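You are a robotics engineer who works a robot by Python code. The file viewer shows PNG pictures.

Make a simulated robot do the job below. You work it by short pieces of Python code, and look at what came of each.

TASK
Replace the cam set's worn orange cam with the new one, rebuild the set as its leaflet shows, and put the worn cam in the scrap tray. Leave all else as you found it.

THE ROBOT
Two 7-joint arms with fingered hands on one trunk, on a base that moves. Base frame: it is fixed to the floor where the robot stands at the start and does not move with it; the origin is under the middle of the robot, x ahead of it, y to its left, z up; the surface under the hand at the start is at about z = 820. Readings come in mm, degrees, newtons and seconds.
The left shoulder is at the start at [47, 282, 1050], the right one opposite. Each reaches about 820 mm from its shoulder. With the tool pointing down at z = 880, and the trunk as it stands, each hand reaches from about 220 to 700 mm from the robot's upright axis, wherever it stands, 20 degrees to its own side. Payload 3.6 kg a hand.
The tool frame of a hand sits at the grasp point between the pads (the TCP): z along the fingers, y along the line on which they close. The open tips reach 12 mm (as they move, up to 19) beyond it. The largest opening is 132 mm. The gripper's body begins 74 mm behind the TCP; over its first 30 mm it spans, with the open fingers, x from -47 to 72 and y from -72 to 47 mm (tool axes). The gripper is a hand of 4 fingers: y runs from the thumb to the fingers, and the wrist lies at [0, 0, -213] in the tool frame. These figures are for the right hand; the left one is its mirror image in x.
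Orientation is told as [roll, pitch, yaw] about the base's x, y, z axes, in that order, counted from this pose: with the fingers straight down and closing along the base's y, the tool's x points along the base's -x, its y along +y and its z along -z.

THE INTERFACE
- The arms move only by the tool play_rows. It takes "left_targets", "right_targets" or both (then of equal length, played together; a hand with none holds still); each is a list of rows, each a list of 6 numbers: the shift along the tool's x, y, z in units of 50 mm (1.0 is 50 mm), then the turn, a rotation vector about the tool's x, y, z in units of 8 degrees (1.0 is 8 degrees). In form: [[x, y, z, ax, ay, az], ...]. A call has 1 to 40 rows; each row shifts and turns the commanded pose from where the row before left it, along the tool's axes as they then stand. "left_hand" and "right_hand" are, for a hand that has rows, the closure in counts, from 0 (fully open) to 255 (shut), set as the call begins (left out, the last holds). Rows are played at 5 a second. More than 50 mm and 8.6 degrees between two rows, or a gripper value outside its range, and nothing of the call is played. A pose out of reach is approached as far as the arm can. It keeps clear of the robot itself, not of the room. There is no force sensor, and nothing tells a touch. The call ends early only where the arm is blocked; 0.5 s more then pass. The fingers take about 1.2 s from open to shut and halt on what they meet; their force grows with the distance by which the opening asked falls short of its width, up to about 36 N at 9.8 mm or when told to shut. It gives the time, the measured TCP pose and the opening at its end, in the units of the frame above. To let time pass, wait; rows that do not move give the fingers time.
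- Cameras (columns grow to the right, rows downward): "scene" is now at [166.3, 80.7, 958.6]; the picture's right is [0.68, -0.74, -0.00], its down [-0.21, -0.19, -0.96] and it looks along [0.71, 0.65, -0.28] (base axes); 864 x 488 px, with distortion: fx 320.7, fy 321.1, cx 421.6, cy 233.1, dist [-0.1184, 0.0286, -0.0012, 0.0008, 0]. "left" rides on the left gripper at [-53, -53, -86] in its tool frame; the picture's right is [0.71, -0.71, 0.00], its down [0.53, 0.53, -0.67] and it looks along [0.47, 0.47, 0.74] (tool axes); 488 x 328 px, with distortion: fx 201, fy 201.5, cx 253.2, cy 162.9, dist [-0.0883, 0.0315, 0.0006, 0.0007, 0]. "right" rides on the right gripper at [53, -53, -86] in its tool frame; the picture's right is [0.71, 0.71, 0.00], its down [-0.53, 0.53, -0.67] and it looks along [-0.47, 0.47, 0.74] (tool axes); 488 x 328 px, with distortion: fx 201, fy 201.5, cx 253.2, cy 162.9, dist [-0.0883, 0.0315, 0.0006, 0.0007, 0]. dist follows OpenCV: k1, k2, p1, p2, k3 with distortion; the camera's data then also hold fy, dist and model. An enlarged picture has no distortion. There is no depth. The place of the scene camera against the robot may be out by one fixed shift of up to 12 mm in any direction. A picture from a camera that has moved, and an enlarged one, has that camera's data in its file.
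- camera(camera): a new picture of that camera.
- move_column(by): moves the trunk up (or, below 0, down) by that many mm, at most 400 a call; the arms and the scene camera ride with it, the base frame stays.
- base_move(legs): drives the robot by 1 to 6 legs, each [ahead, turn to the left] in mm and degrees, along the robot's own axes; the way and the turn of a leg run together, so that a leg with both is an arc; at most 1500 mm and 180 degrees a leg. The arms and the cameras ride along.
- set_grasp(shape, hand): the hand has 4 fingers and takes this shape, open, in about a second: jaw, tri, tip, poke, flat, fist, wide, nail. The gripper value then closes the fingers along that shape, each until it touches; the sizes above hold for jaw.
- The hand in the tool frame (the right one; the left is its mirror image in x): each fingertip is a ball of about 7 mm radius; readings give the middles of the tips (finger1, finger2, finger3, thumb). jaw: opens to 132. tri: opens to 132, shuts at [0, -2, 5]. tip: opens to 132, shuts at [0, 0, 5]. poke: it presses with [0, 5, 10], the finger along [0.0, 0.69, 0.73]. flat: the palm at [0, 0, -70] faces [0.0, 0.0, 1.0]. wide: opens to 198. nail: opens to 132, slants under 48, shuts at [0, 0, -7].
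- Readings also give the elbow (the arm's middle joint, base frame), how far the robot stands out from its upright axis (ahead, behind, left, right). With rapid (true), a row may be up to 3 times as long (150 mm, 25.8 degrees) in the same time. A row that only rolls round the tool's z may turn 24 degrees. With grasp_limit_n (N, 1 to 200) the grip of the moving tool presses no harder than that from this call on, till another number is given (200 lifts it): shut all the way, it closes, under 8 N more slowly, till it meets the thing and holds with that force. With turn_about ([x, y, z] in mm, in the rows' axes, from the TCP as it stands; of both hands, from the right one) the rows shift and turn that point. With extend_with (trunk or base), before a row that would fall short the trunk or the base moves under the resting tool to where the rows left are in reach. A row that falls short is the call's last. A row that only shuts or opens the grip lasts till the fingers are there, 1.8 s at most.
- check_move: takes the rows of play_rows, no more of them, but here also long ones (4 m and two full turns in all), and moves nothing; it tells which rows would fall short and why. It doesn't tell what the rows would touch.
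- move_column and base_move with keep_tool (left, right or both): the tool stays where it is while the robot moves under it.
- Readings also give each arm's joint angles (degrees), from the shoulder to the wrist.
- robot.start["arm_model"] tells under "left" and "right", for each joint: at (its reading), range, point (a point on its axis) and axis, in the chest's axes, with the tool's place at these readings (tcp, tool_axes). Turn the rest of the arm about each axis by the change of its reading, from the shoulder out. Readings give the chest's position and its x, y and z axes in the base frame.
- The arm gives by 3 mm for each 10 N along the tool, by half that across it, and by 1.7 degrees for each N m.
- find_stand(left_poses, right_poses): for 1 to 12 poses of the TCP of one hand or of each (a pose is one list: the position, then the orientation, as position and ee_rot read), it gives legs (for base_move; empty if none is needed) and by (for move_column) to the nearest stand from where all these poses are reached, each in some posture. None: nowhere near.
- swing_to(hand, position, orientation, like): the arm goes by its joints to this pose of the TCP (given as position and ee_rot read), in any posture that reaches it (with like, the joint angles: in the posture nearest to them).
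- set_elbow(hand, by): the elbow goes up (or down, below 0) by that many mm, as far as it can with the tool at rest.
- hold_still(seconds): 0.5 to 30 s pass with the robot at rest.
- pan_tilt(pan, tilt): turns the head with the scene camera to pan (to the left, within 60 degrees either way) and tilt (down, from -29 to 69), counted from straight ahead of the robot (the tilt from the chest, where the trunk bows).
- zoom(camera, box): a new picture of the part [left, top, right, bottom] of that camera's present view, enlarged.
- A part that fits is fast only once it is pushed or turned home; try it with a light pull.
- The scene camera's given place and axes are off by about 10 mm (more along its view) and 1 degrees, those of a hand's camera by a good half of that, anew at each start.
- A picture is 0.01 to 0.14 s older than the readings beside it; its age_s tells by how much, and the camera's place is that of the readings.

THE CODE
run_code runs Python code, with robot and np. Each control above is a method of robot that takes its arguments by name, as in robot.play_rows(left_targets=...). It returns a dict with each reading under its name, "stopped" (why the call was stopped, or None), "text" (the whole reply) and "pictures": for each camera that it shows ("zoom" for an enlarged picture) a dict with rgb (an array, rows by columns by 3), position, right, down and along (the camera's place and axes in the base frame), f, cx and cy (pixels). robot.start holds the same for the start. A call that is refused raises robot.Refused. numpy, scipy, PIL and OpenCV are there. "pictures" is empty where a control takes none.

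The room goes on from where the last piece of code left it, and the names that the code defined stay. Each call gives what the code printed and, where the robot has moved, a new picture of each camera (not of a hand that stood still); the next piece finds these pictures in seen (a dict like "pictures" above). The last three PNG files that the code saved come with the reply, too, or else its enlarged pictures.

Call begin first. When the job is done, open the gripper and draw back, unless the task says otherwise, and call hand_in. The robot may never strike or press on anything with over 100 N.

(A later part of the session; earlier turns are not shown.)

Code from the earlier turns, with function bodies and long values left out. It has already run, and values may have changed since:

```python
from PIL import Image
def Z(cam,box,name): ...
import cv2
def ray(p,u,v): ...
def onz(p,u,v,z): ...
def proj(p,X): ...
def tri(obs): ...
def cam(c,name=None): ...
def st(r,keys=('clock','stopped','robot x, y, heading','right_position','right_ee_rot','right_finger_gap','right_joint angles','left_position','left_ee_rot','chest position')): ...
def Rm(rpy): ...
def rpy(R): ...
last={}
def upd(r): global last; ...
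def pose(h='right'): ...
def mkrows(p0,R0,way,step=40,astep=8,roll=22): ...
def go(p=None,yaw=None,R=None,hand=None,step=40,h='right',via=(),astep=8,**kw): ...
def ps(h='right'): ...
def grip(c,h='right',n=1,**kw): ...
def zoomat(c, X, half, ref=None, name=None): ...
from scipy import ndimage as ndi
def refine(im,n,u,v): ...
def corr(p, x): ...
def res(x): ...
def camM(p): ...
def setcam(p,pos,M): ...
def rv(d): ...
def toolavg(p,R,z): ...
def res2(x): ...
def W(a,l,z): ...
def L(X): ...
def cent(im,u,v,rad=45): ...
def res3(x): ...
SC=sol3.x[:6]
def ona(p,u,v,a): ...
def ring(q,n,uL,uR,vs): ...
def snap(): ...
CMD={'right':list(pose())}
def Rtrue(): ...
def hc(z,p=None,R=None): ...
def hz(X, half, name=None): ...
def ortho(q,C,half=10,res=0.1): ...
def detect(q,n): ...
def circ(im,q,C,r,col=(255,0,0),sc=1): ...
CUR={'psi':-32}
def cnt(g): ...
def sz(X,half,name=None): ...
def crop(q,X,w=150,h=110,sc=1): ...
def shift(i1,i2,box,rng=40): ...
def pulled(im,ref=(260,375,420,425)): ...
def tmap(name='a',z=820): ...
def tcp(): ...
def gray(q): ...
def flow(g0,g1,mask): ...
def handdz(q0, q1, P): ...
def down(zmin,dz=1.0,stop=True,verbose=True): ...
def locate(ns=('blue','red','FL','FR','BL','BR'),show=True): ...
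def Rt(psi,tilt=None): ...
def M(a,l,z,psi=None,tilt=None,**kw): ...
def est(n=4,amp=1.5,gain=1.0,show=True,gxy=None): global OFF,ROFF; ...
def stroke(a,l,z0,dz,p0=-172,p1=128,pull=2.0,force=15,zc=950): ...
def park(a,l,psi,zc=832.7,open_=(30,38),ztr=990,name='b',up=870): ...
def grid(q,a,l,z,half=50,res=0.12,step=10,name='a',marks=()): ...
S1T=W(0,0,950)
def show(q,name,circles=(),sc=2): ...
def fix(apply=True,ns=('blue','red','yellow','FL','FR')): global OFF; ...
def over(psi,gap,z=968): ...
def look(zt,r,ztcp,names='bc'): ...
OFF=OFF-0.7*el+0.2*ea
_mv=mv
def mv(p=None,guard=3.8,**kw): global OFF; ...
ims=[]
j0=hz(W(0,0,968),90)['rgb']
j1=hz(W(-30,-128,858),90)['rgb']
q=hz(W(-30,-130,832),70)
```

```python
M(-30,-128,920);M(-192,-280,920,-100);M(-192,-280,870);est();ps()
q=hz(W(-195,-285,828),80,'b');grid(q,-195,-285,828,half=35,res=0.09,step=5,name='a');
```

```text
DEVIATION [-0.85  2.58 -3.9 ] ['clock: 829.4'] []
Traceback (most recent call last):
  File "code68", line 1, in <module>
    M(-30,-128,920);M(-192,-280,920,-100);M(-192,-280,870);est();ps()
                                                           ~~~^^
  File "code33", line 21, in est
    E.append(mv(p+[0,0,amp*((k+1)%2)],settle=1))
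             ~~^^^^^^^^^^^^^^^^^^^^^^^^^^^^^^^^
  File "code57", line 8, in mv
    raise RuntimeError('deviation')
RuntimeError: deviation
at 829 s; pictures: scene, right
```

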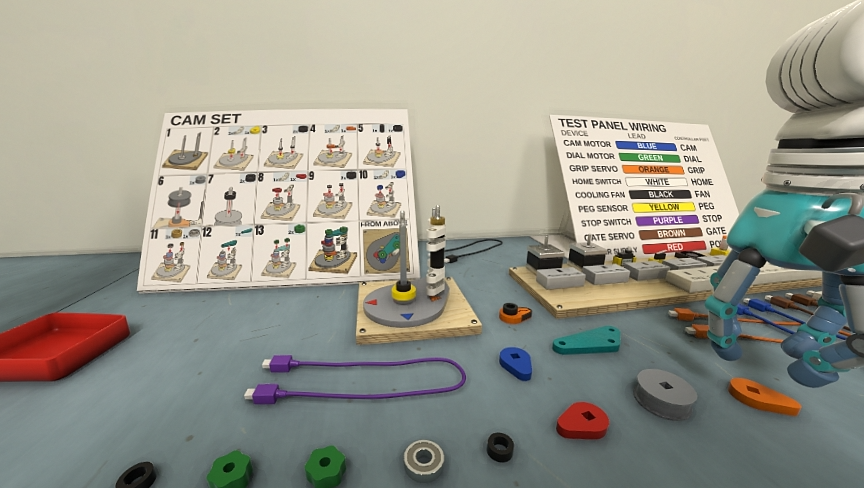

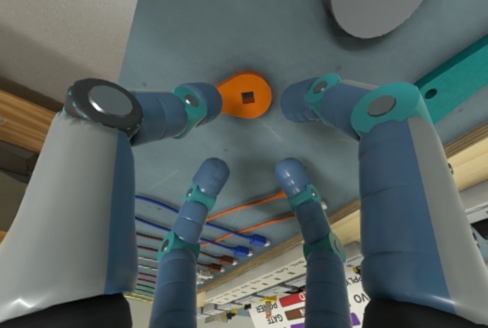

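```python
def mv(p=None,guard=5.5,**kw):
    e=_mv(p,**kw)
    if kw.get('h','right')=='right' and np.abs(e[:3]-OFF).max()>guard:
        print('DEVIATION',e[:3]-OFF,last['text'][:300]); raise RuntimeError('deviation')
    return e
est(6);M(-195,-280,856);ps()
q=hz(W(-198,-285,828),80,'b');grid(q,-198,-285,828,half=35,res=0.09,step=5,name='a');
```

```text
est [-0.21  0.87 -1.79 -0.17 -0.47  0.  ]
t 833.7 p [483.7, 102.4, 857.1] rot [-0.2, -0.1, -109.5] gap 41.5 j [59.4, 82.8, -61.1, 128.7, 87.0, -81.8, 68.4]
at 834 s; pictures: scene, right, b.png, a.png
```

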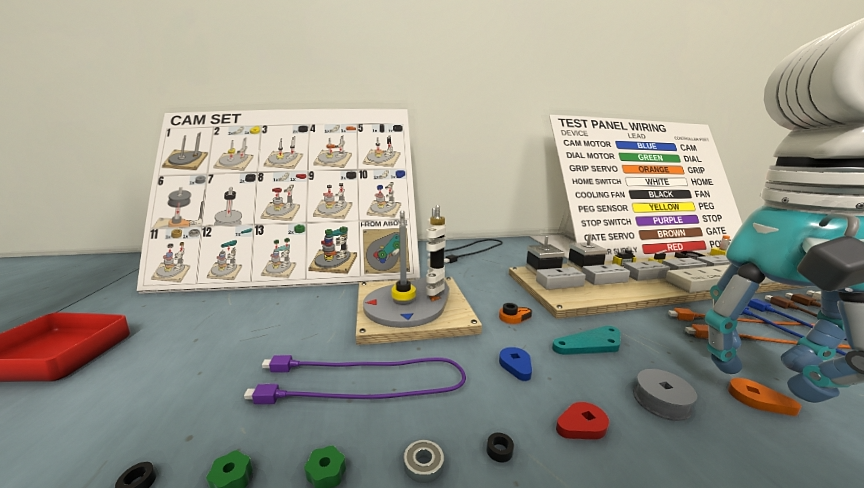

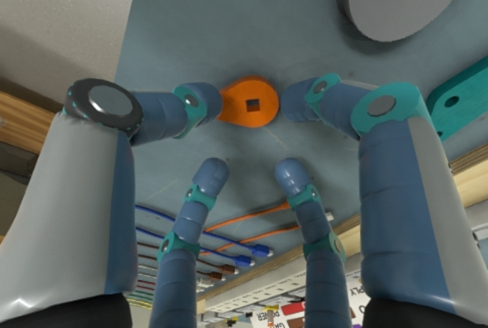

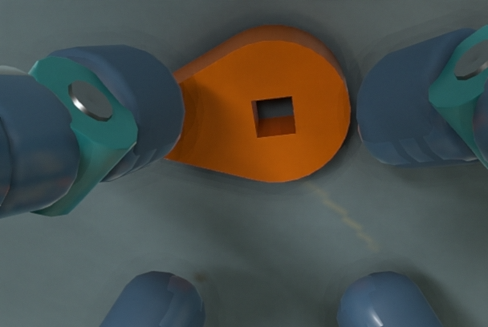

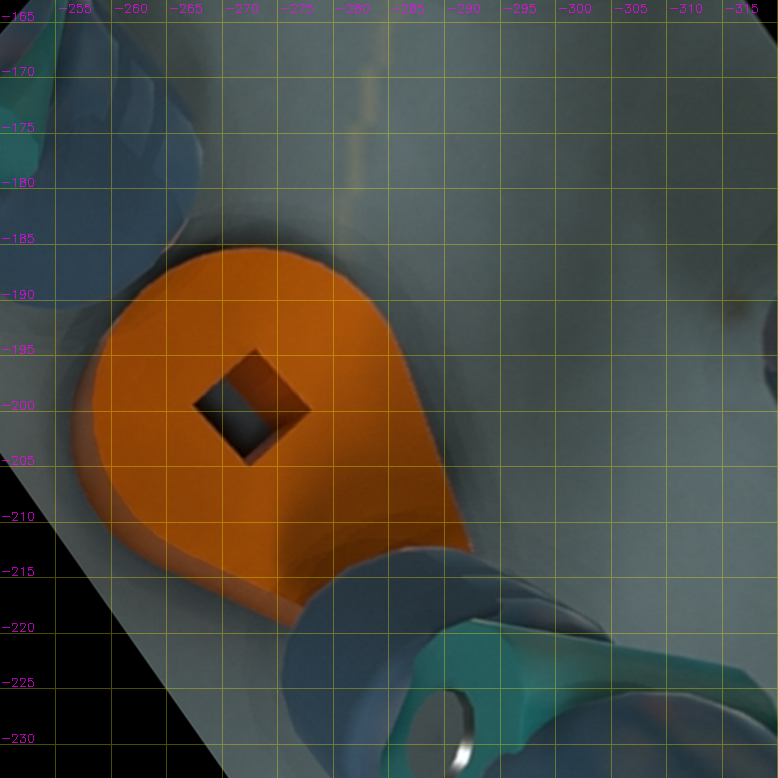

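```python
def sqfit(q,a,l,z,half=9,res=0.04,ang0=0,size=7.6):
    # fit the square hole's outline (top face) by edge strength
    im,P=ortho(q,W(a,l,z),half,res);f=cv2.GaussianBlur(im.astype(np.float32),(0,0),1.5);n=len(f);c=(n-1)/2
    t=np.linspace(-0.42,0.42,30)
    def score(x):
        da,dl,an,s=x;tot=0
        for k in range(4):
            th=np.radians(an+90*k);nv=np.array([np.cos(th),np.sin(th)]);tv=np.array([-nv[1],nv[0]])
            pts=np.array([da,dl])+nv*s/2+t[:,None]*tv*s
            v=[]
            for o in(-0.12,0.12):
                p=pts+o*nv;v.append(np.stack([ndi.map_coordinates(f[...,ch],[c-p[:,0]/res,c-p[:,1]/res],order=1,mode='nearest') for ch in range(3)],1))
            tot+=np.sqrt(np.abs((v[0]-v[1])).sum(1)+1).mean()
        return -tot
    from scipy.optimize import minimize
    best=sorted((score((da,dl,an,size)),da,dl,an) for da in np.arange(-3,3.1,0.4) for dl in np.arange(-3,3.1,0.4) for an in (ang0-6,ang0,ang0+6))[:6]
    rs=[minimize(score,[b[1],b[2],b[3],size],method='Nelder-Mead',options=dict(initial_simplex=np.array([b[1],b[2],b[3],size])+np.vstack([np.zeros(4),np.diag([.2,.2,2,.15])]),xatol=0.01,fatol=0.001)) for b in best]
    x=min(rs,key=lambda r:r.fun).x
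    cs=[np.array(x[:2])+x[3]/np.sqrt(2)*np.array([np.cos(np.radians(x[2]+45+90*k)),np.sin(np.radians(x[2]+45+90*k))]) for k in range(4)]
    for p in cs: cv2.circle(im,(int(round(c-p[1]/res)),int(round(c-p[0]/res))),3,(0,255,0),1)
    return np.array([a+x[0],l+x[1],x[2],x[3]]),im
x,im=sqfit(q,-199.7,-272.7,828,ang0=-138);print(x)
def dirv(deg): return np.array([np.cos(np.radians(deg)),np.sin(np.radians(deg))])
def pick(a,l,psi,gap,force=10,zc=832.3,lift=850):
    M(a,l,850,psi,hand=cnt(gap));M(a,l,838,step=4,settle=2);M(a,l,zc,step=1.5,settle=2);z=last['right_position'][2]
    grip(255,grasp_limit_n=force);grip(255,n=2);g0=last['right_finger_gap']
    M(a,l,838,step=1.5);M(a,l,lift,step=4,settle=2);print('z',z,'gap',g0,last['right_finger_gap'],last['right_fingertips'])
c=x[:2]+1.6*dirv(x[2]-30)
pick(*c,x[2]-30,42)
q=hz(tcp()-[0,0,4],60,'b');x2,im2=sqfit(q,x[0],x[1],845.5,ang0=x[2]);print(x2,L(tcp()))
Image.fromarray(np.hstack([im,im2])).save('a.png')
```

```text
[-199.68 -272.69 -137.59    7.57]
z 833.0 gap 24.2 24.0 [[20.3, -0.8, 5.1], [0.4, 20.9, 4.7], [-18.9, 0.4, 5.1], [-0.1, -17.2, 4.1]]
[-198.84 -273.95 -134.89    7.65] [-201.24 -273.03  850.  ]
at 843 s; pictures: scene, right, b.png, a.png
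```

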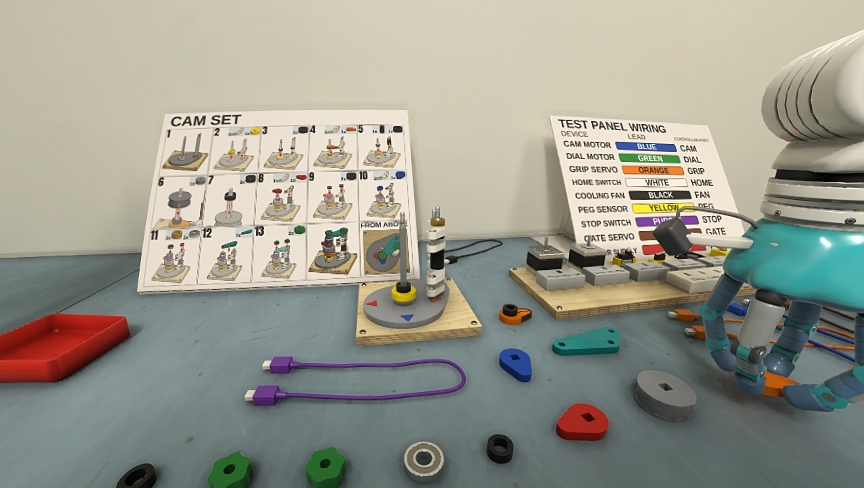

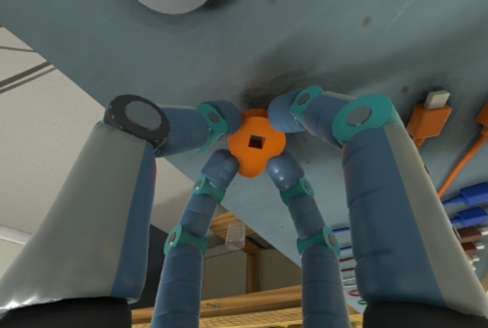

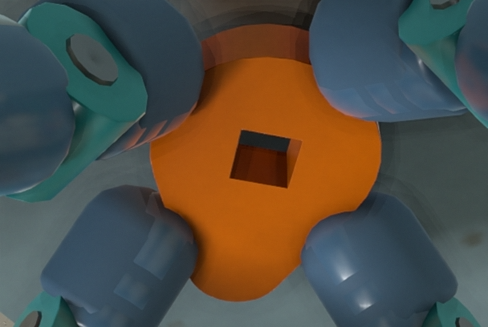

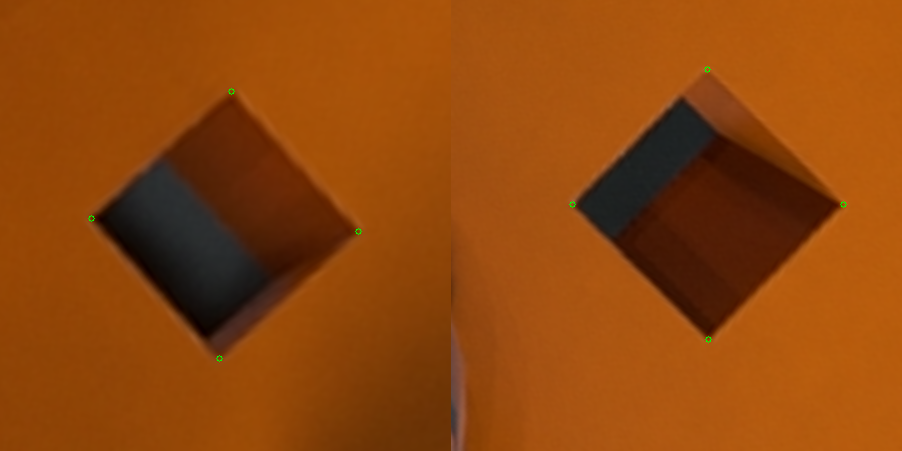

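```python
def rot2(v,deg): c,s=np.cos(np.radians(deg)),np.sin(np.radians(deg));return np.array([c*v[0]-s*v[1],s*v[0]+c*v[1]])
def line(im,q,P,col=(255,0,0),sc=2,closed=False):
    uv=(proj(q,P)+0.5)*sc-0.5;cv2.polylines(im,[np.round(uv*16).astype(np.int32)],closed,col,1,cv2.LINE_AA,4)
def shaftview(ztop,name='b',half=70,zc=None):
    q=hz(W(0,0,ztop-10 if zc is None else zc),half);im=show(q,None,[(S1T,2)])
    for sa,sl in((1,1),(1,-1),(-1,1),(-1,-1)): line(im,q,[W(3.5*sa,3.5*sl,932.5),W(3.5*sa,3.5*sl,880)],(0,255,255))
    line(im,q,[W(3.5*sa,3.5*sl,932.5) for sa,sl in((1,1),(1,-1),(-1,-1),(-1,1))],(0,255,255),closed=True)
    line(im,q,[W(3.8*sa,3.8*sl,ztop) for sa,sl in((1,1),(1,-1),(-1,-1),(-1,1))],(0,255,0),closed=True)
    Image.fromarray(im).save(name+'.png');return q
t=L(tcp());dpsi=-90-x2[2];hoff=rot2(x2[:2]-t[:2],dpsi);psi=CUR['psi']+dpsi;print(hoff,psi)
M(t[0],t[1],990,step=20);M(*-hoff,990,psi,step=20);M(*-hoff,972);est(6);M(*-hoff,972);fix();M(*-hoff,967,settle=2)
q=shaftview(963);x3,im=sqfit(q,0,0,963,ang0=-90);print(x3);sz(W(0,-5,950),72,'c');locate(('blue','red','yellow','FL','BL'))
```

```text
[2.35 1.05] -122.70090430628892
est [ 1.51 -1.37  0.84  0.01 -0.14 -0.4 ]
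[('blue', [0.84, -0.53]), ('red', [0.74, -0.62]), ('yellow', [0.75, -0.52])]
[ -0.12   0.37 -88.91   7.63]
[('blue', [0.02, -0.44]), ('red', [-0.11, -0.6]), ('yellow', [-0.09, -0.46]), ('BL', [0.74, -0.51])]
at 858 s; pictures: scene, right, b.png, c.png
```

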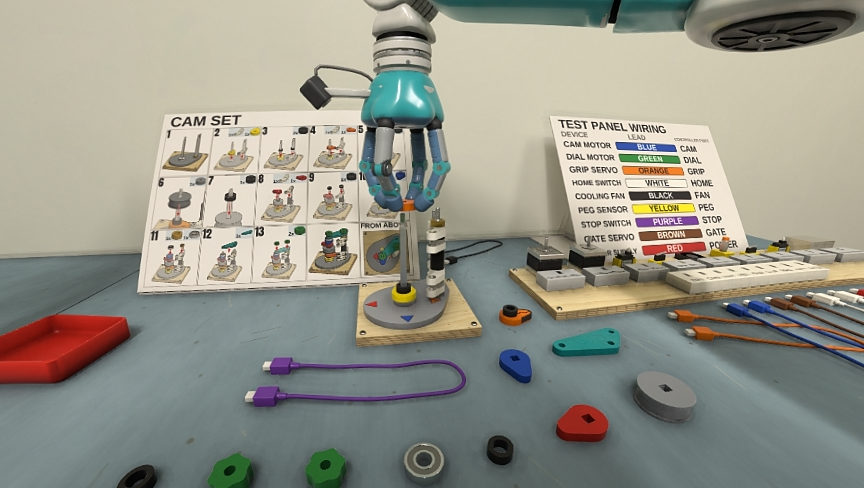

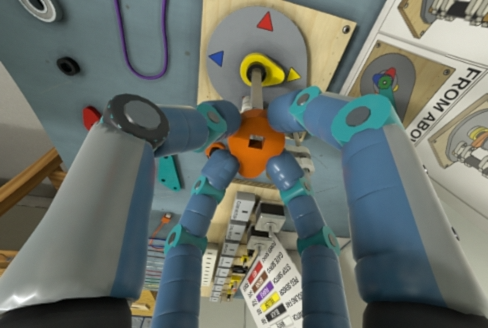

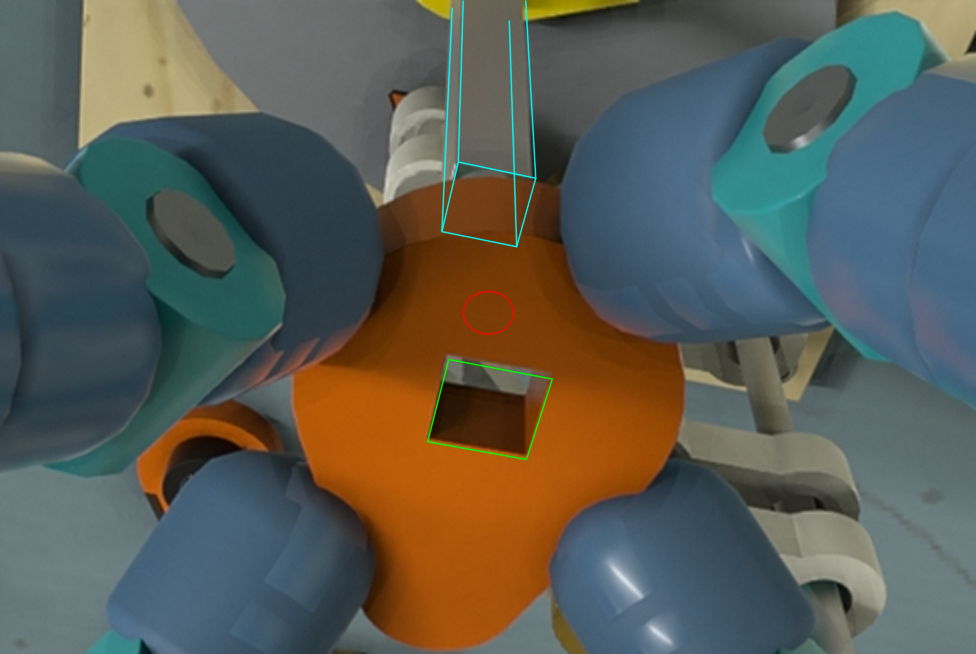

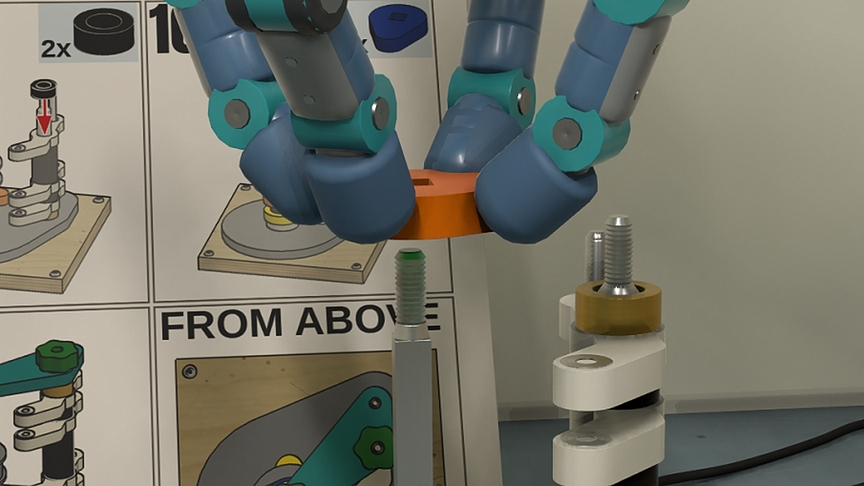

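```python
M(-hoff[0]+0.1,-hoff[1],966,psi-0.9,settle=2)
print(down(954,dz=1.5));ps()
q=shaftview(950,half=50,zc=948);sz(W(0,-5,945),72,'c');
```

```text
[(np.float64(964.5), -1.06, 966.5), (np.float64(963.0), -1.94, 962.8), (np.float64(961.5), -0.95, 962.7), (np.float64(960.0), -1.52, 960.4), (np.float64(958.5), -1.4, 959.6), (np.float64(957.0), -1.3, 957.6), (np.float64(955.5), -2.05, 956.0), (np.float64(954.0), -0.9, 955.3)] total -11.11
954.8934000546512
t 867.8 p [719.8, 348.2, 955.3] rot [-0.5, -0.3, -132.7] gap 24.7 j [94.7, 23.1, -67.8, 61.3, 90.9, -96.4, 89.5]
at 868 s; pictures: scene, right, b.png, c.png
```

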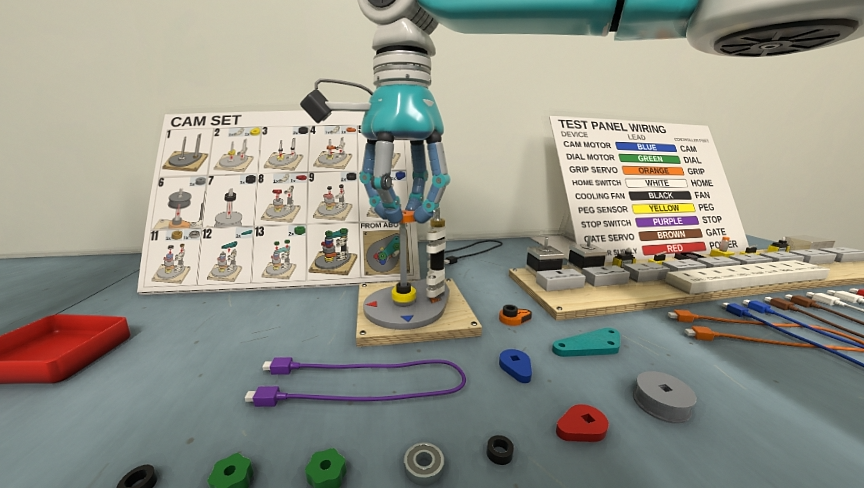

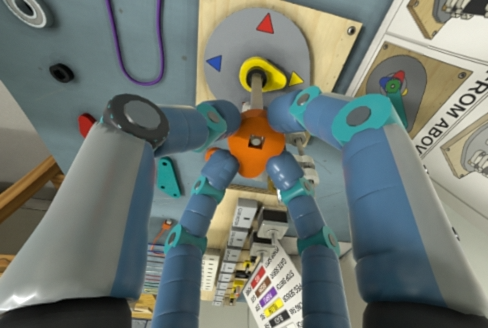

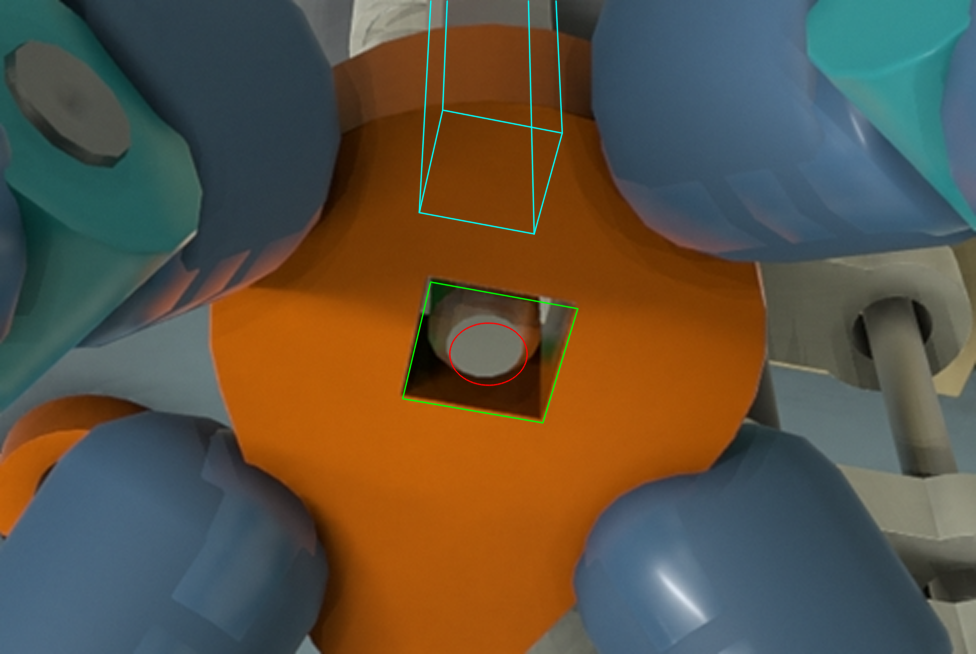

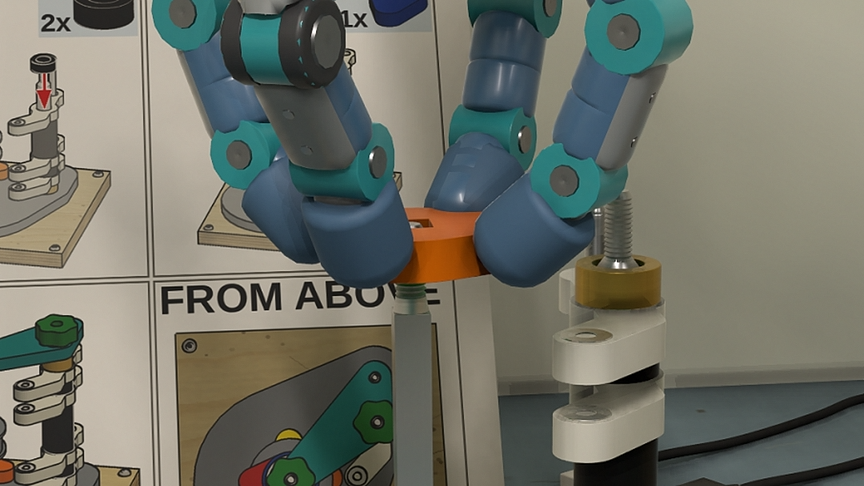

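```python
print(down(936,dz=1.5));ps()
q=shaftview(932,half=60,zc=935);sz(W(0,-5,925),72,'c');
```

```text
[(np.float64(952.5), -0.91, 954.8), (np.float64(951.0), -1.95, 952.2), (np.float64(949.5), -1.4, 950.1), (np.float64(948.0), -1.58, 948.4), (np.float64(946.5), -0.95, 948.2), (np.float64(945.0), -1.44, 946.7), (np.float64(943.5), -1.84, 945.1), (np.float64(942.0), -1.64, 942.8), (np.float64(940.5), -1.88, 940.6), (np.float64(939.0), -0.67, 940.0)] total -14.27
939.7302554919042
t 878.8 p [719.6, 347.7, 940.0] rot [-0.5, -0.2, -132.7] gap 24.9 j [93.2, 23.0, -68.1, 62.2, 89.9, -95.2, 89.8]
at 879 s; pictures: scene, right, b.png, c.png
```

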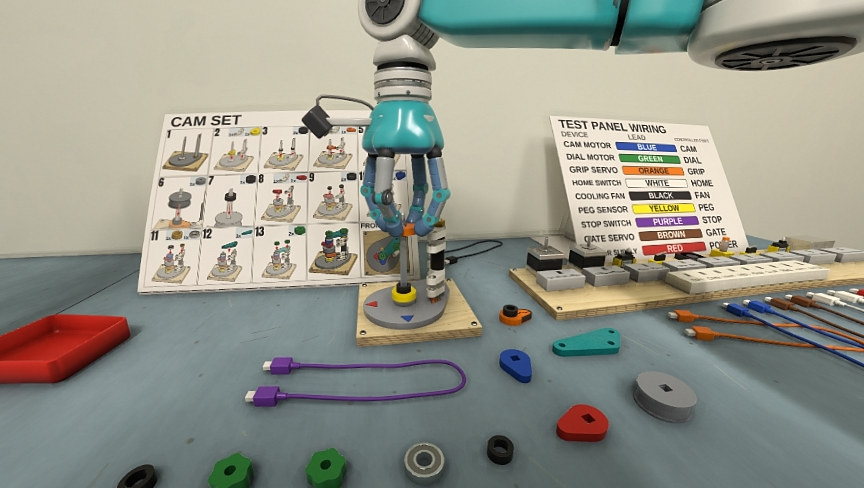

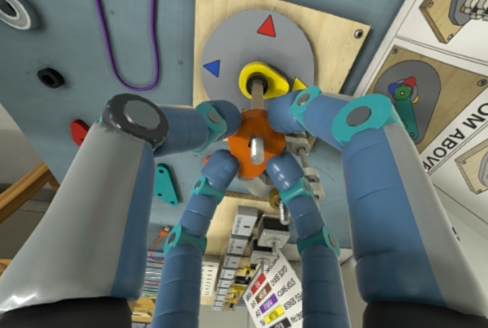

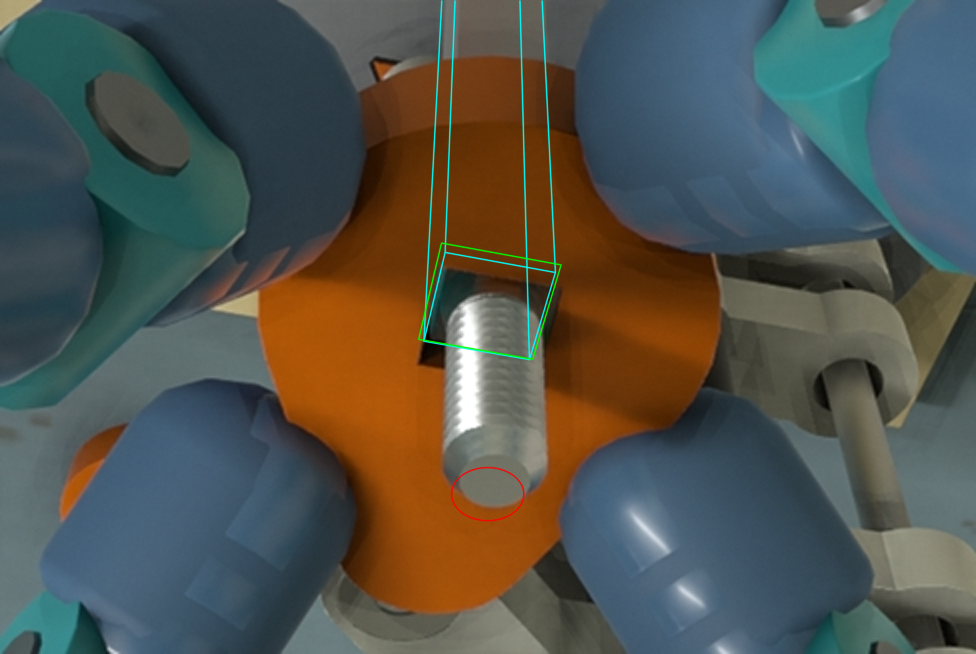

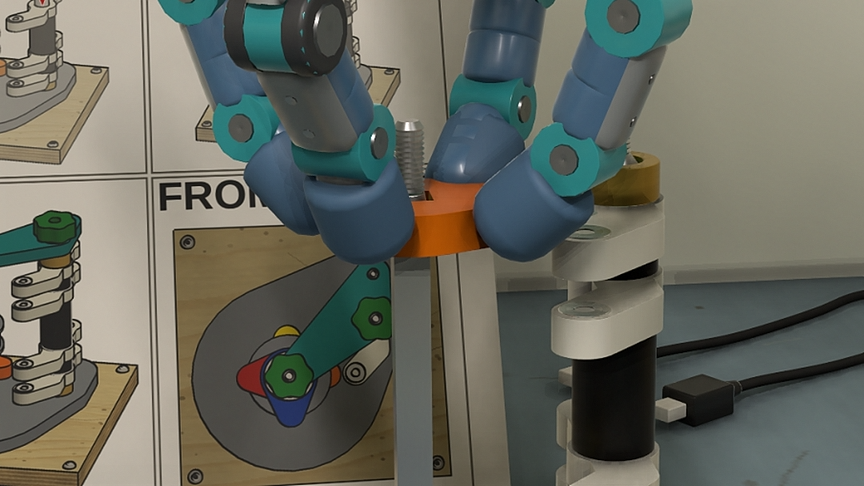

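```python
def down(zmin,dz=1.0,lagmax=1.3,verbose=True,win=3):
    P0=tcp().copy();qs=[(corr(cam('scene'),SC),P0.copy())];out=[];tot=0;stalled=False
    while tcp()[2]-dz>=zmin-1e-6:
        mv(CMD['right'][0]-[0,0,dz],settle=2);q=corr(cam('scene'),SC)
        d=handdz(qs[-1][0],q,qs[-1][1]);tot+=d;qs.append((q,tcp().copy()));out.append((round(float(tcp()[2]),1),round(d,2)))
        lag=max(sum(dz+o[1] for o in out[-k:]) for k in range(1,win+1))
        if lag>lagmax and dz+d>0.3*dz: stalled=True;break
    if verbose: print(out,'total',round(tot,2),'STALL' if stalled else '')
    return stalled,P0[2]+tot
print(down(905,dz=2,lagmax=1.8));ps()
q=hz(W(0,-8,905),110,'b');sz(W(0,-5,905),72,'c');
```

```text
[(937.0, -2.64), (935.0, -1.4), (933.0, -1.31), (931.0, -2.09), (929.0, -2.35), (927.0, -1.2), (925.0, -2.36), (923.0, -1.52), (921.0, -1.88), (919.0, -2.27), (917.0, -2.33), (915.0, -1.73), (913.0, -1.9), (911.0, -1.75), (909.0, -2.72), (907.0, -1.51), (905.0, -2.72)] total -33.66 
(False, np.float64(905.3409524628871))
t 897.5 p [718.3, 348.7, 904.8] rot [-0.5, -0.2, -132.7] gap 24.8 j [90.0, 22.1, -69.2, 62.6, 87.7, -92.5, 90.0]
at 897 s; pictures: scene, right, b.png, c.png
```

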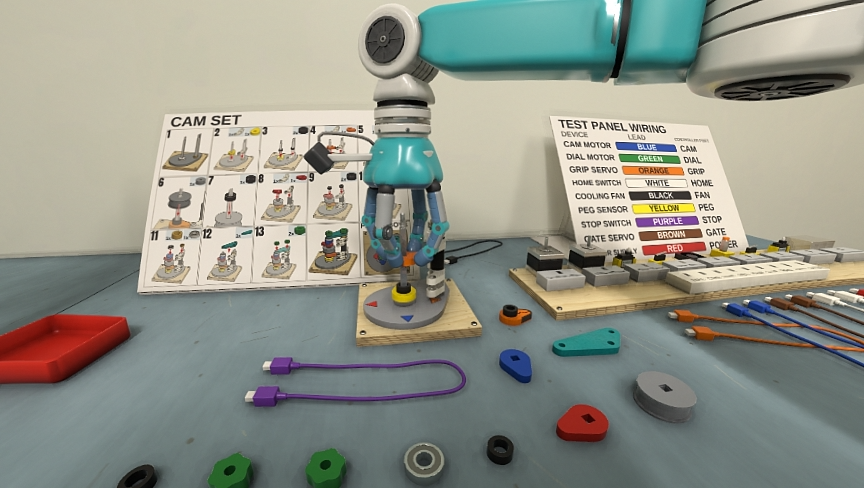

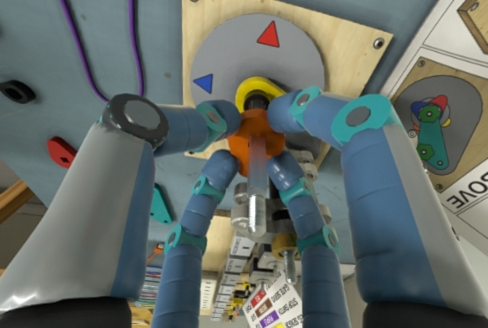

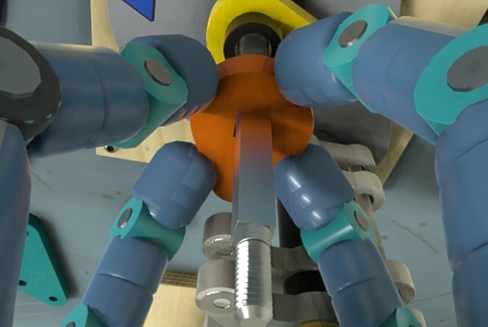

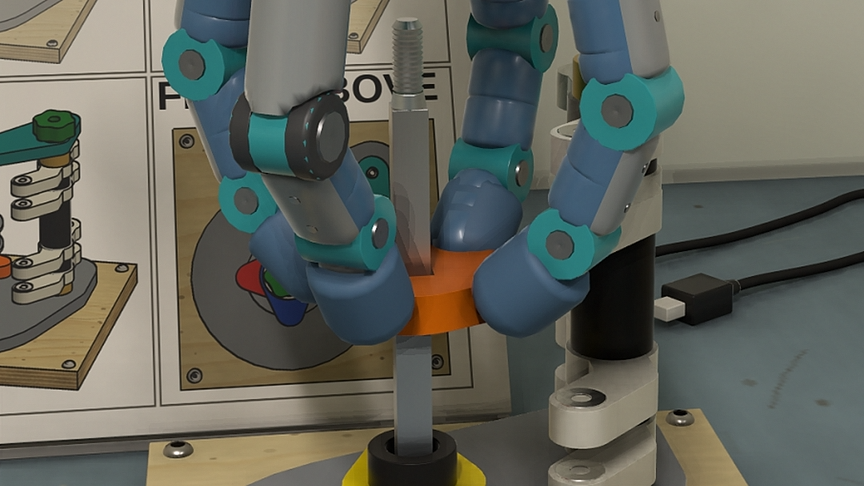

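```python
print(down(881,dz=2,lagmax=1.8));ps()
i0=crop(sz(W(0,-8,870),72),W(0,-8,870),260,160,1.5)
grip(cnt(36),n=2);ps()
t=L(tcp());M(t[0],t[1],910,step=3)
i1=crop(sz(W(0,-8,870),72),W(0,-8,870),260,160,1.5)
Image.fromarray(np.hstack([i0,i1])).save('a.png');q=hz(W(0,-8,872),80,'b')
```

```text
[(903.0, -0.66), (901.0, -2.65), (899.0, -1.92), (897.0, -1.98), (895.0, -2.47), (893.0, -1.57), (891.0, -2.45), (889.0, -1.25), (887.0, -2.48), (885.0, -1.53), (883.0, -2.11), (881.0, -1.91)] total -22.96 
(False, np.float64(882.0393718871276))
t 910.7 p [719.9, 347.8, 881.6] rot [-0.5, -0.2, -132.8] gap 24.5 j [87.9, 21.5, -69.9, 62.6, 86.1, -90.6, 89.9]
t 912.0 p [718.2, 347.5, 881.9] rot [-0.5, -0.3, -132.7] gap 36.5 j [87.8, 21.6, -70.0, 62.6, 86.1, -90.7, 89.8]
at 914 s; pictures: scene, right, a.png, b.png
```

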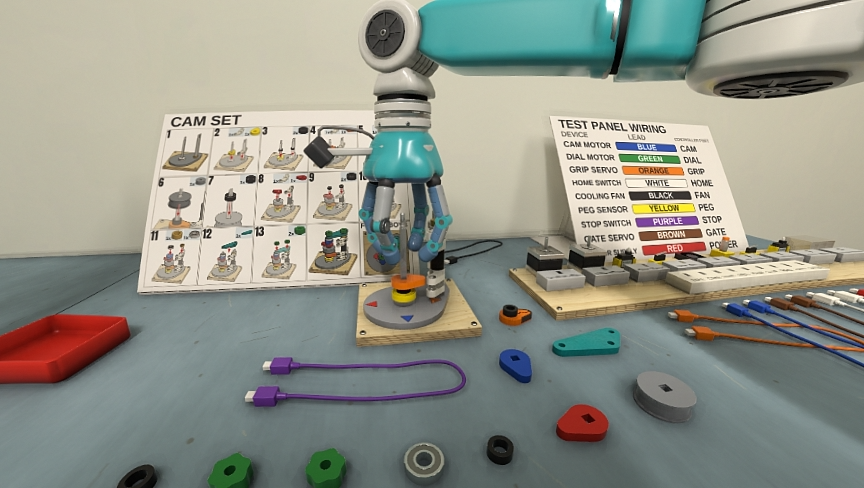

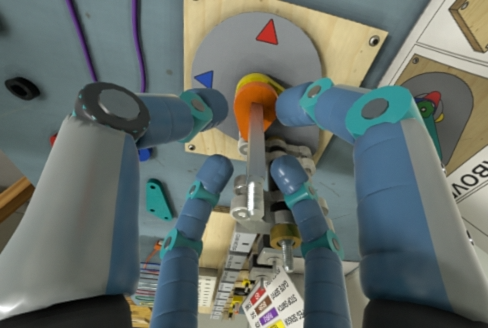

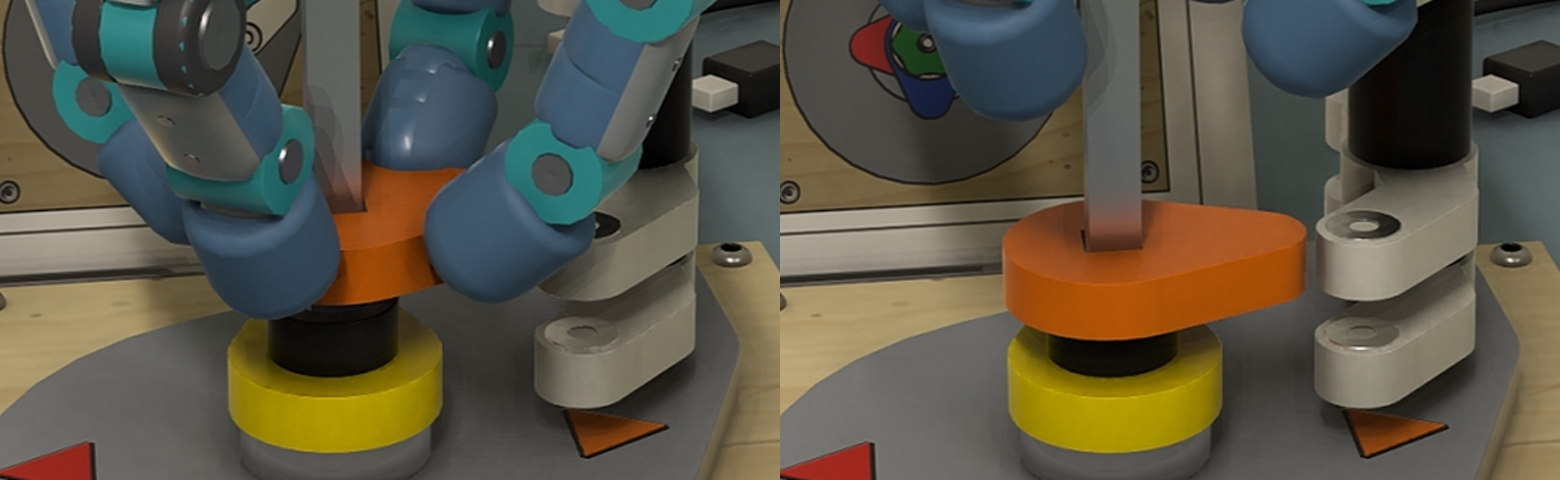

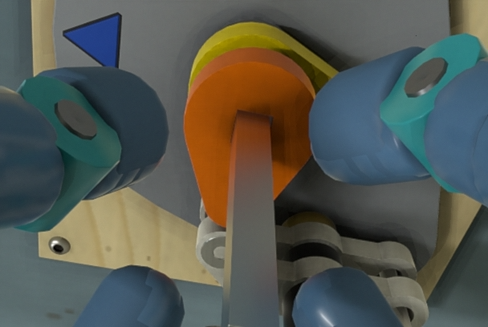

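```python
M(t[0],t[1],975,step=6);M(t[0],t[1],990)
M(-28.6,-126,990,-135,hand=cnt(26));M(-28.6,-126,865,step=20);est(6);M(-28.6,-126,860,settle=2)
def circfit(q,a,l,z,radii,rng=3.5,res=0.06):
    half=max(radii)+rng+1.5
    im,P=ortho(q,W(a,l,z),half,res);f=cv2.GaussianBlur(im.astype(np.float32),(0,0),1.5);c=(len(f)-1)/2
    th=np.linspace(0,2*np.pi,90,endpoint=False);nv=np.stack([np.cos(th),np.sin(th)],1)
    def score(x):
        tot=0
        for r in radii:
            v=[]
            for o in(-0.18,0.18):
                p=np.array(x[:2])+nv*(r*x[2]+o);v.append(np.stack([ndi.map_coordinates(f[...,ch],[c-p[:,0]/res,c-p[:,1]/res],order=1,mode='nearest') for ch in range(3)],1))
            tot+=np.log(np.abs(v[0]-v[1]).sum(1)+3).mean()
        return -tot
    from scipy.optimize import minimize
    g=np.arange(-rng,rng+.01,0.25);best=sorted((score((u,v,1)),u,v) for u in g for v in g)[:4]
    x=min([minimize(score,[b[1],b[2],1],method='Nelder-Mead',options=dict(initial_simplex=np.array([b[1],b[2],1])+np.vstack([np.zeros(3),np.diag([.15,.15,.01])]))) for b in best],key=lambda r:r.fun).x
    for r in radii:
        for p in (x[:2]+nv[::5]*r*x[2]): cv2.circle(im,(int(round(c-p[1]/res)),int(round(c-p[0]/res))),1,(0,255,0),-1)
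    return np.array([a+x[0],l+x[1],x[2]]),im
q=hz(W(-28.6,-126,836),50,'b');x,im=circfit(q,-28.6,-126,836,[5.45,9.0]);print(x);Image.fromarray(im).save('a.png')
```

```text
est [0.55 0.15 0.1  0.08 0.06 0.38]
[ -27.96 -124.55    0.99]
at 924 s; pictures: scene, right, b.png, a.png
```

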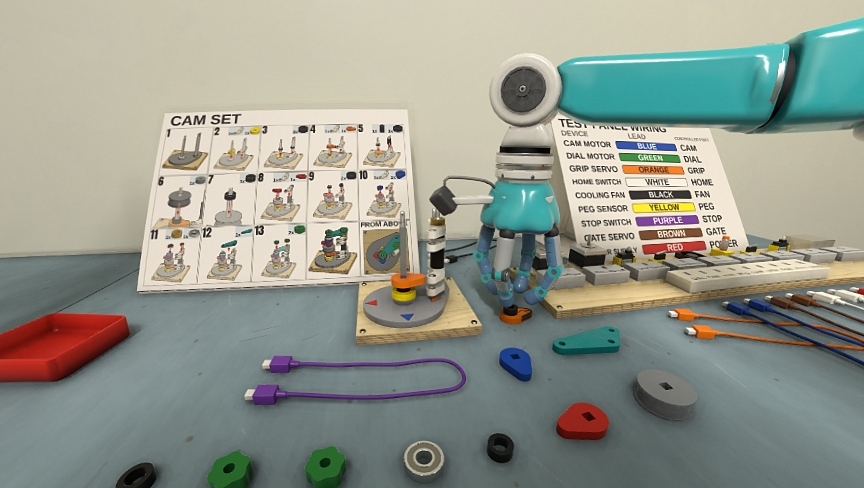

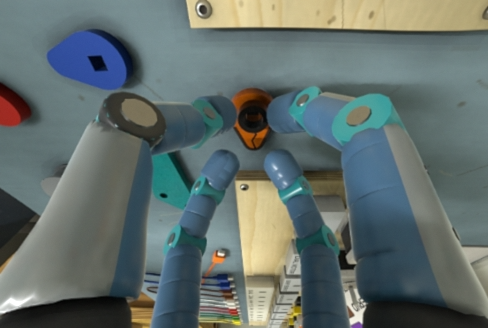

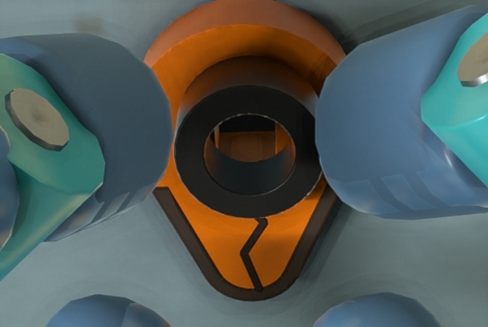

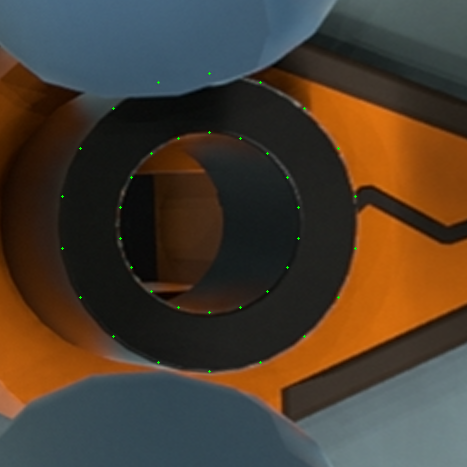

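```python
M(*x[:2],860,-45,astep=6);est();q=hz(W(*x[:2],836),50);x1,im=circfit(q,*x[:2],836,[5.45,9.0]);print(x1)
c=np.array([(x[0]*2+x1[0])/3,x1[1]])
M(*c,850,hand=cnt(22),step=4,settle=3);M(*c,845,step=2,settle=2)
print(down(837,dz=1,lagmax=0.7,win=2))
grip(255,grasp_limit_n=8);grip(255,n=2);ps();print(last['right_fingertips'])
M(*c,846,step=1,settle=2);ps()
sz(W(*c,835),72,'a');hz(W(*c,840),70,'b');
```

```text
est [-0.43 -0.24 -0.36 -0.04  0.31 -0.15]
[ -27.78 -125.29    0.98]
[(844.0, -1.35), (843.0, -1.35), (842.0, -0.92), (841.0, -1.41), (840.0, -0.38), (839.0, -0.02)] total -5.43 STALL
(True, np.float64(839.5694704923185))
t 939.6 p [674.1, 231.2, 839.3] rot [-0.2, 0.1, -54.5] gap 14.7 j [77.7, 42.0, -70.7, 84.3, 84.4, -86.8, 11.1]
[[14.4, 1.1, 5.6], [0.0, 13.2, 4.8], [-11.6, -0.3, 4.0], [0.1, -12.7, 5.0]]
t 941.9 p [673.9, 229.0, 845.8] rot [-0.3, 0.1, -54.5] gap 14.8 j [78.1, 42.3, -70.4, 84.4, 84.8, -87.4, 11.0]
at 942 s; pictures: scene, right, a.png, b.png
```

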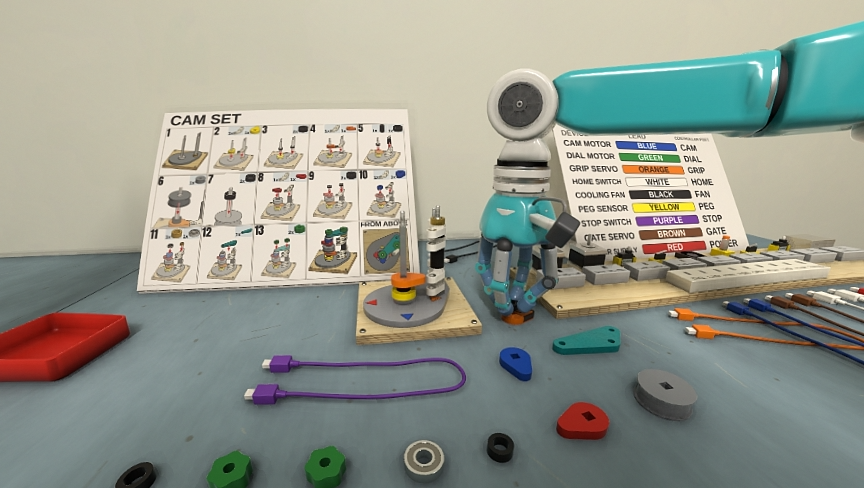

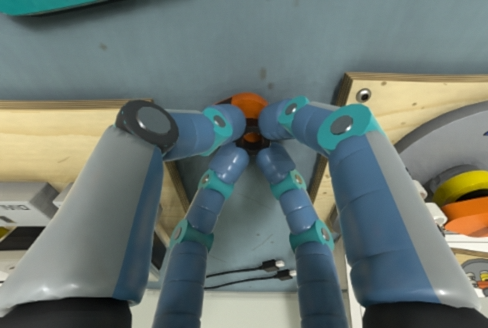

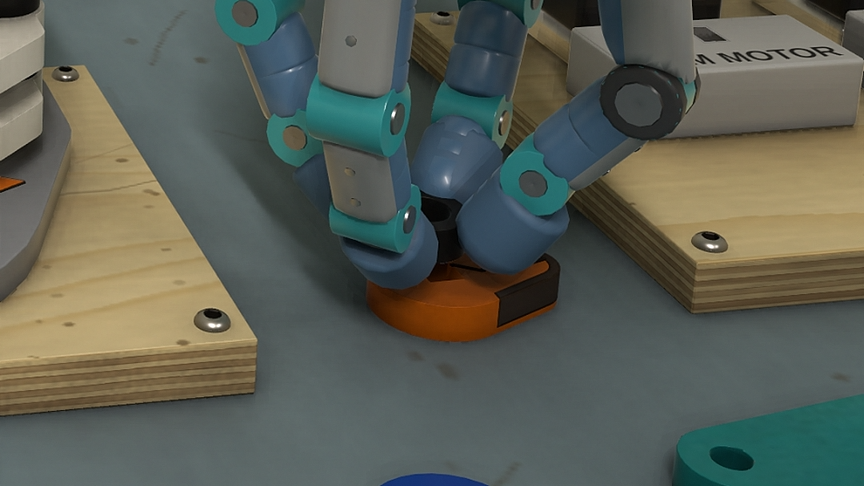

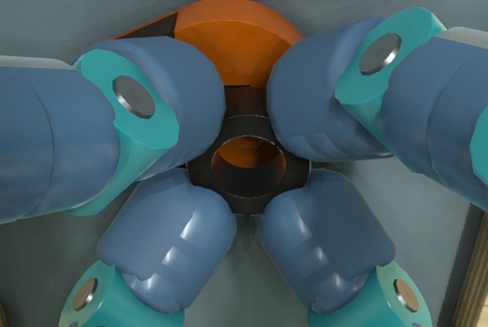

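```python
def bring(psi,ztop_off,radii,z=967,yawfit=False):
    t=L(tcp());M(t[0],t[1],990,step=20);M(0,0,990,psi,step=20);M(0,0,972);est(6);M(0,0,972);fix();M(0,0,z,settle=2)
    zt=z-ztop_off;q=hz(W(0,0,zt),50);x,im=circfit(q,0,0,zt,radii);print('hole',x,'gap',last['right_finger_gap'])
    M(-x[0],-x[1],z,settle=2);return x,im
x,im=bring(-121,3.7,[5.45])
Image.fromarray(im).save('a.png');sz(W(0,-5,950),72,'c');shaftview(963);
```

```text
est [ 0.06 -0.02  0.04  0.22 -0.05  0.3 ]
[('blue', [-0.14, -0.38]), ('red', [-0.18, -0.4]), ('yellow', [-0.15, -0.34])]
hole [0.53 2.02 1.  ] gap 13.9
at 956 s; pictures: scene, right, a.png, c.png, b.png
```

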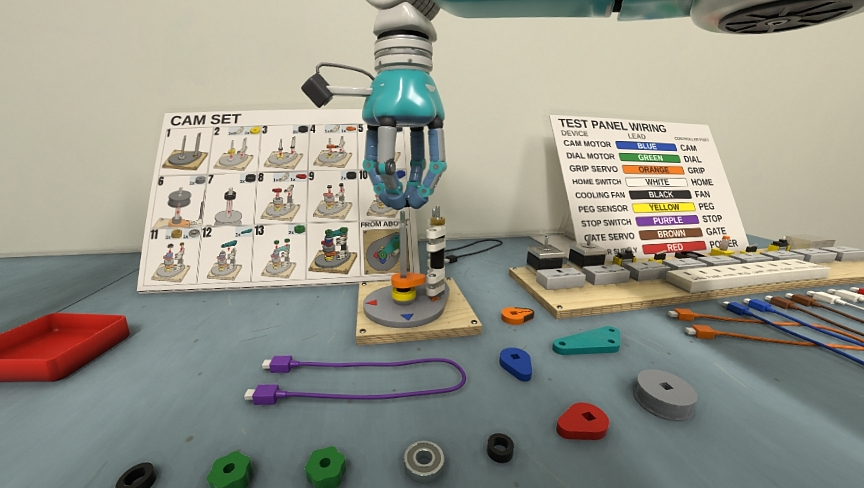

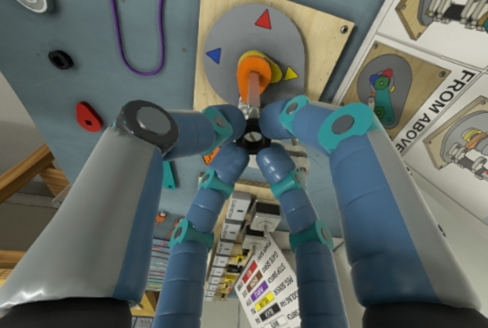

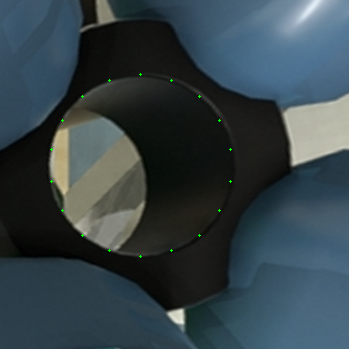

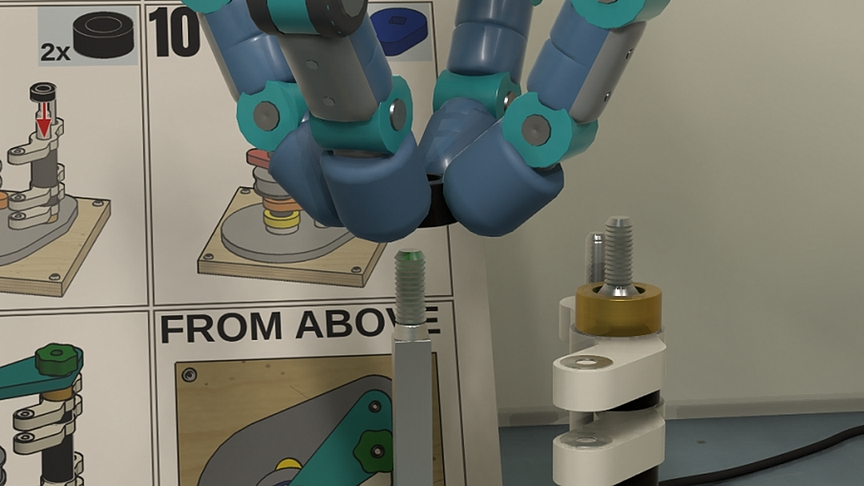

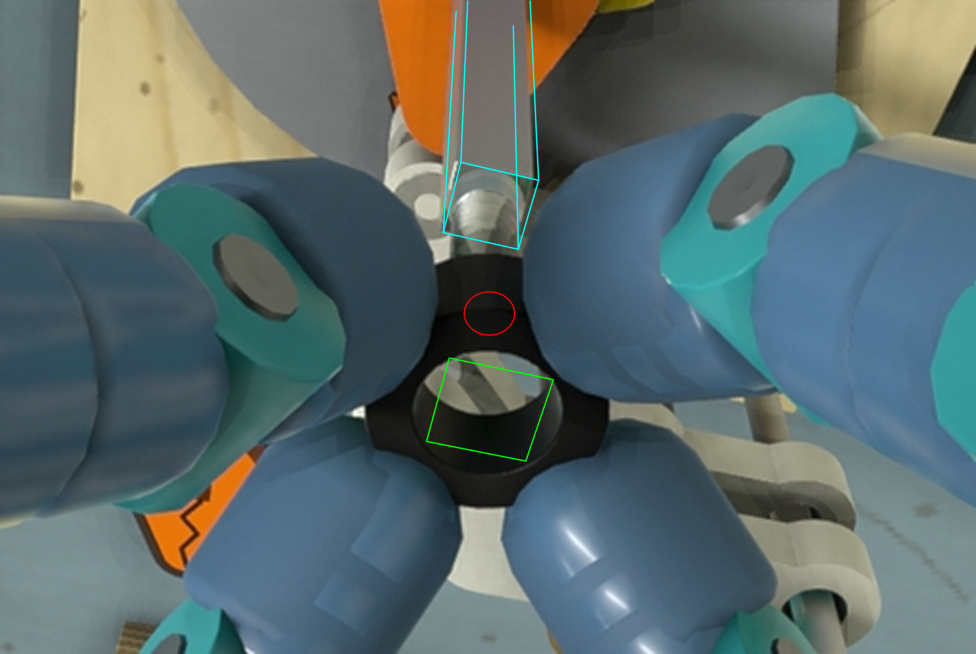

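```python
t=L(tcp());M(t[0],t[1]+0.5,962,step=2);M(t[0],t[1]+0.5,953,step=1.5,settle=2);ps()
def tipfit(q,a=0,l=0,z=950):
    return circfit(q,a,l,z,[1.9],rng=2.5,res=0.04)
q=hz(W(0,0,949),41,'b');xh,i1=circfit(q,0,0,949.3,[5.45]);xt,i2=tipfit(q);print(xh,xt)
Image.fromarray(np.hstack([cv2.resize(i1,(400,400)),cv2.resize(i2,(400,400))])).save('a.png');sz(W(0,-5,945),72,'c');
```

```text
t 959.7 p [720.7, 346.4, 953.5] rot [-0.1, 0.1, -130.6] gap 14.8 j [95.7, 24.0, -69.9, 62.0, 92.5, -94.9, 87.4]
[-0.    0.29  1.  ] [0.42 1.71 1.06]
at 960 s; pictures: scene, right, b.png, a.png, c.png
```

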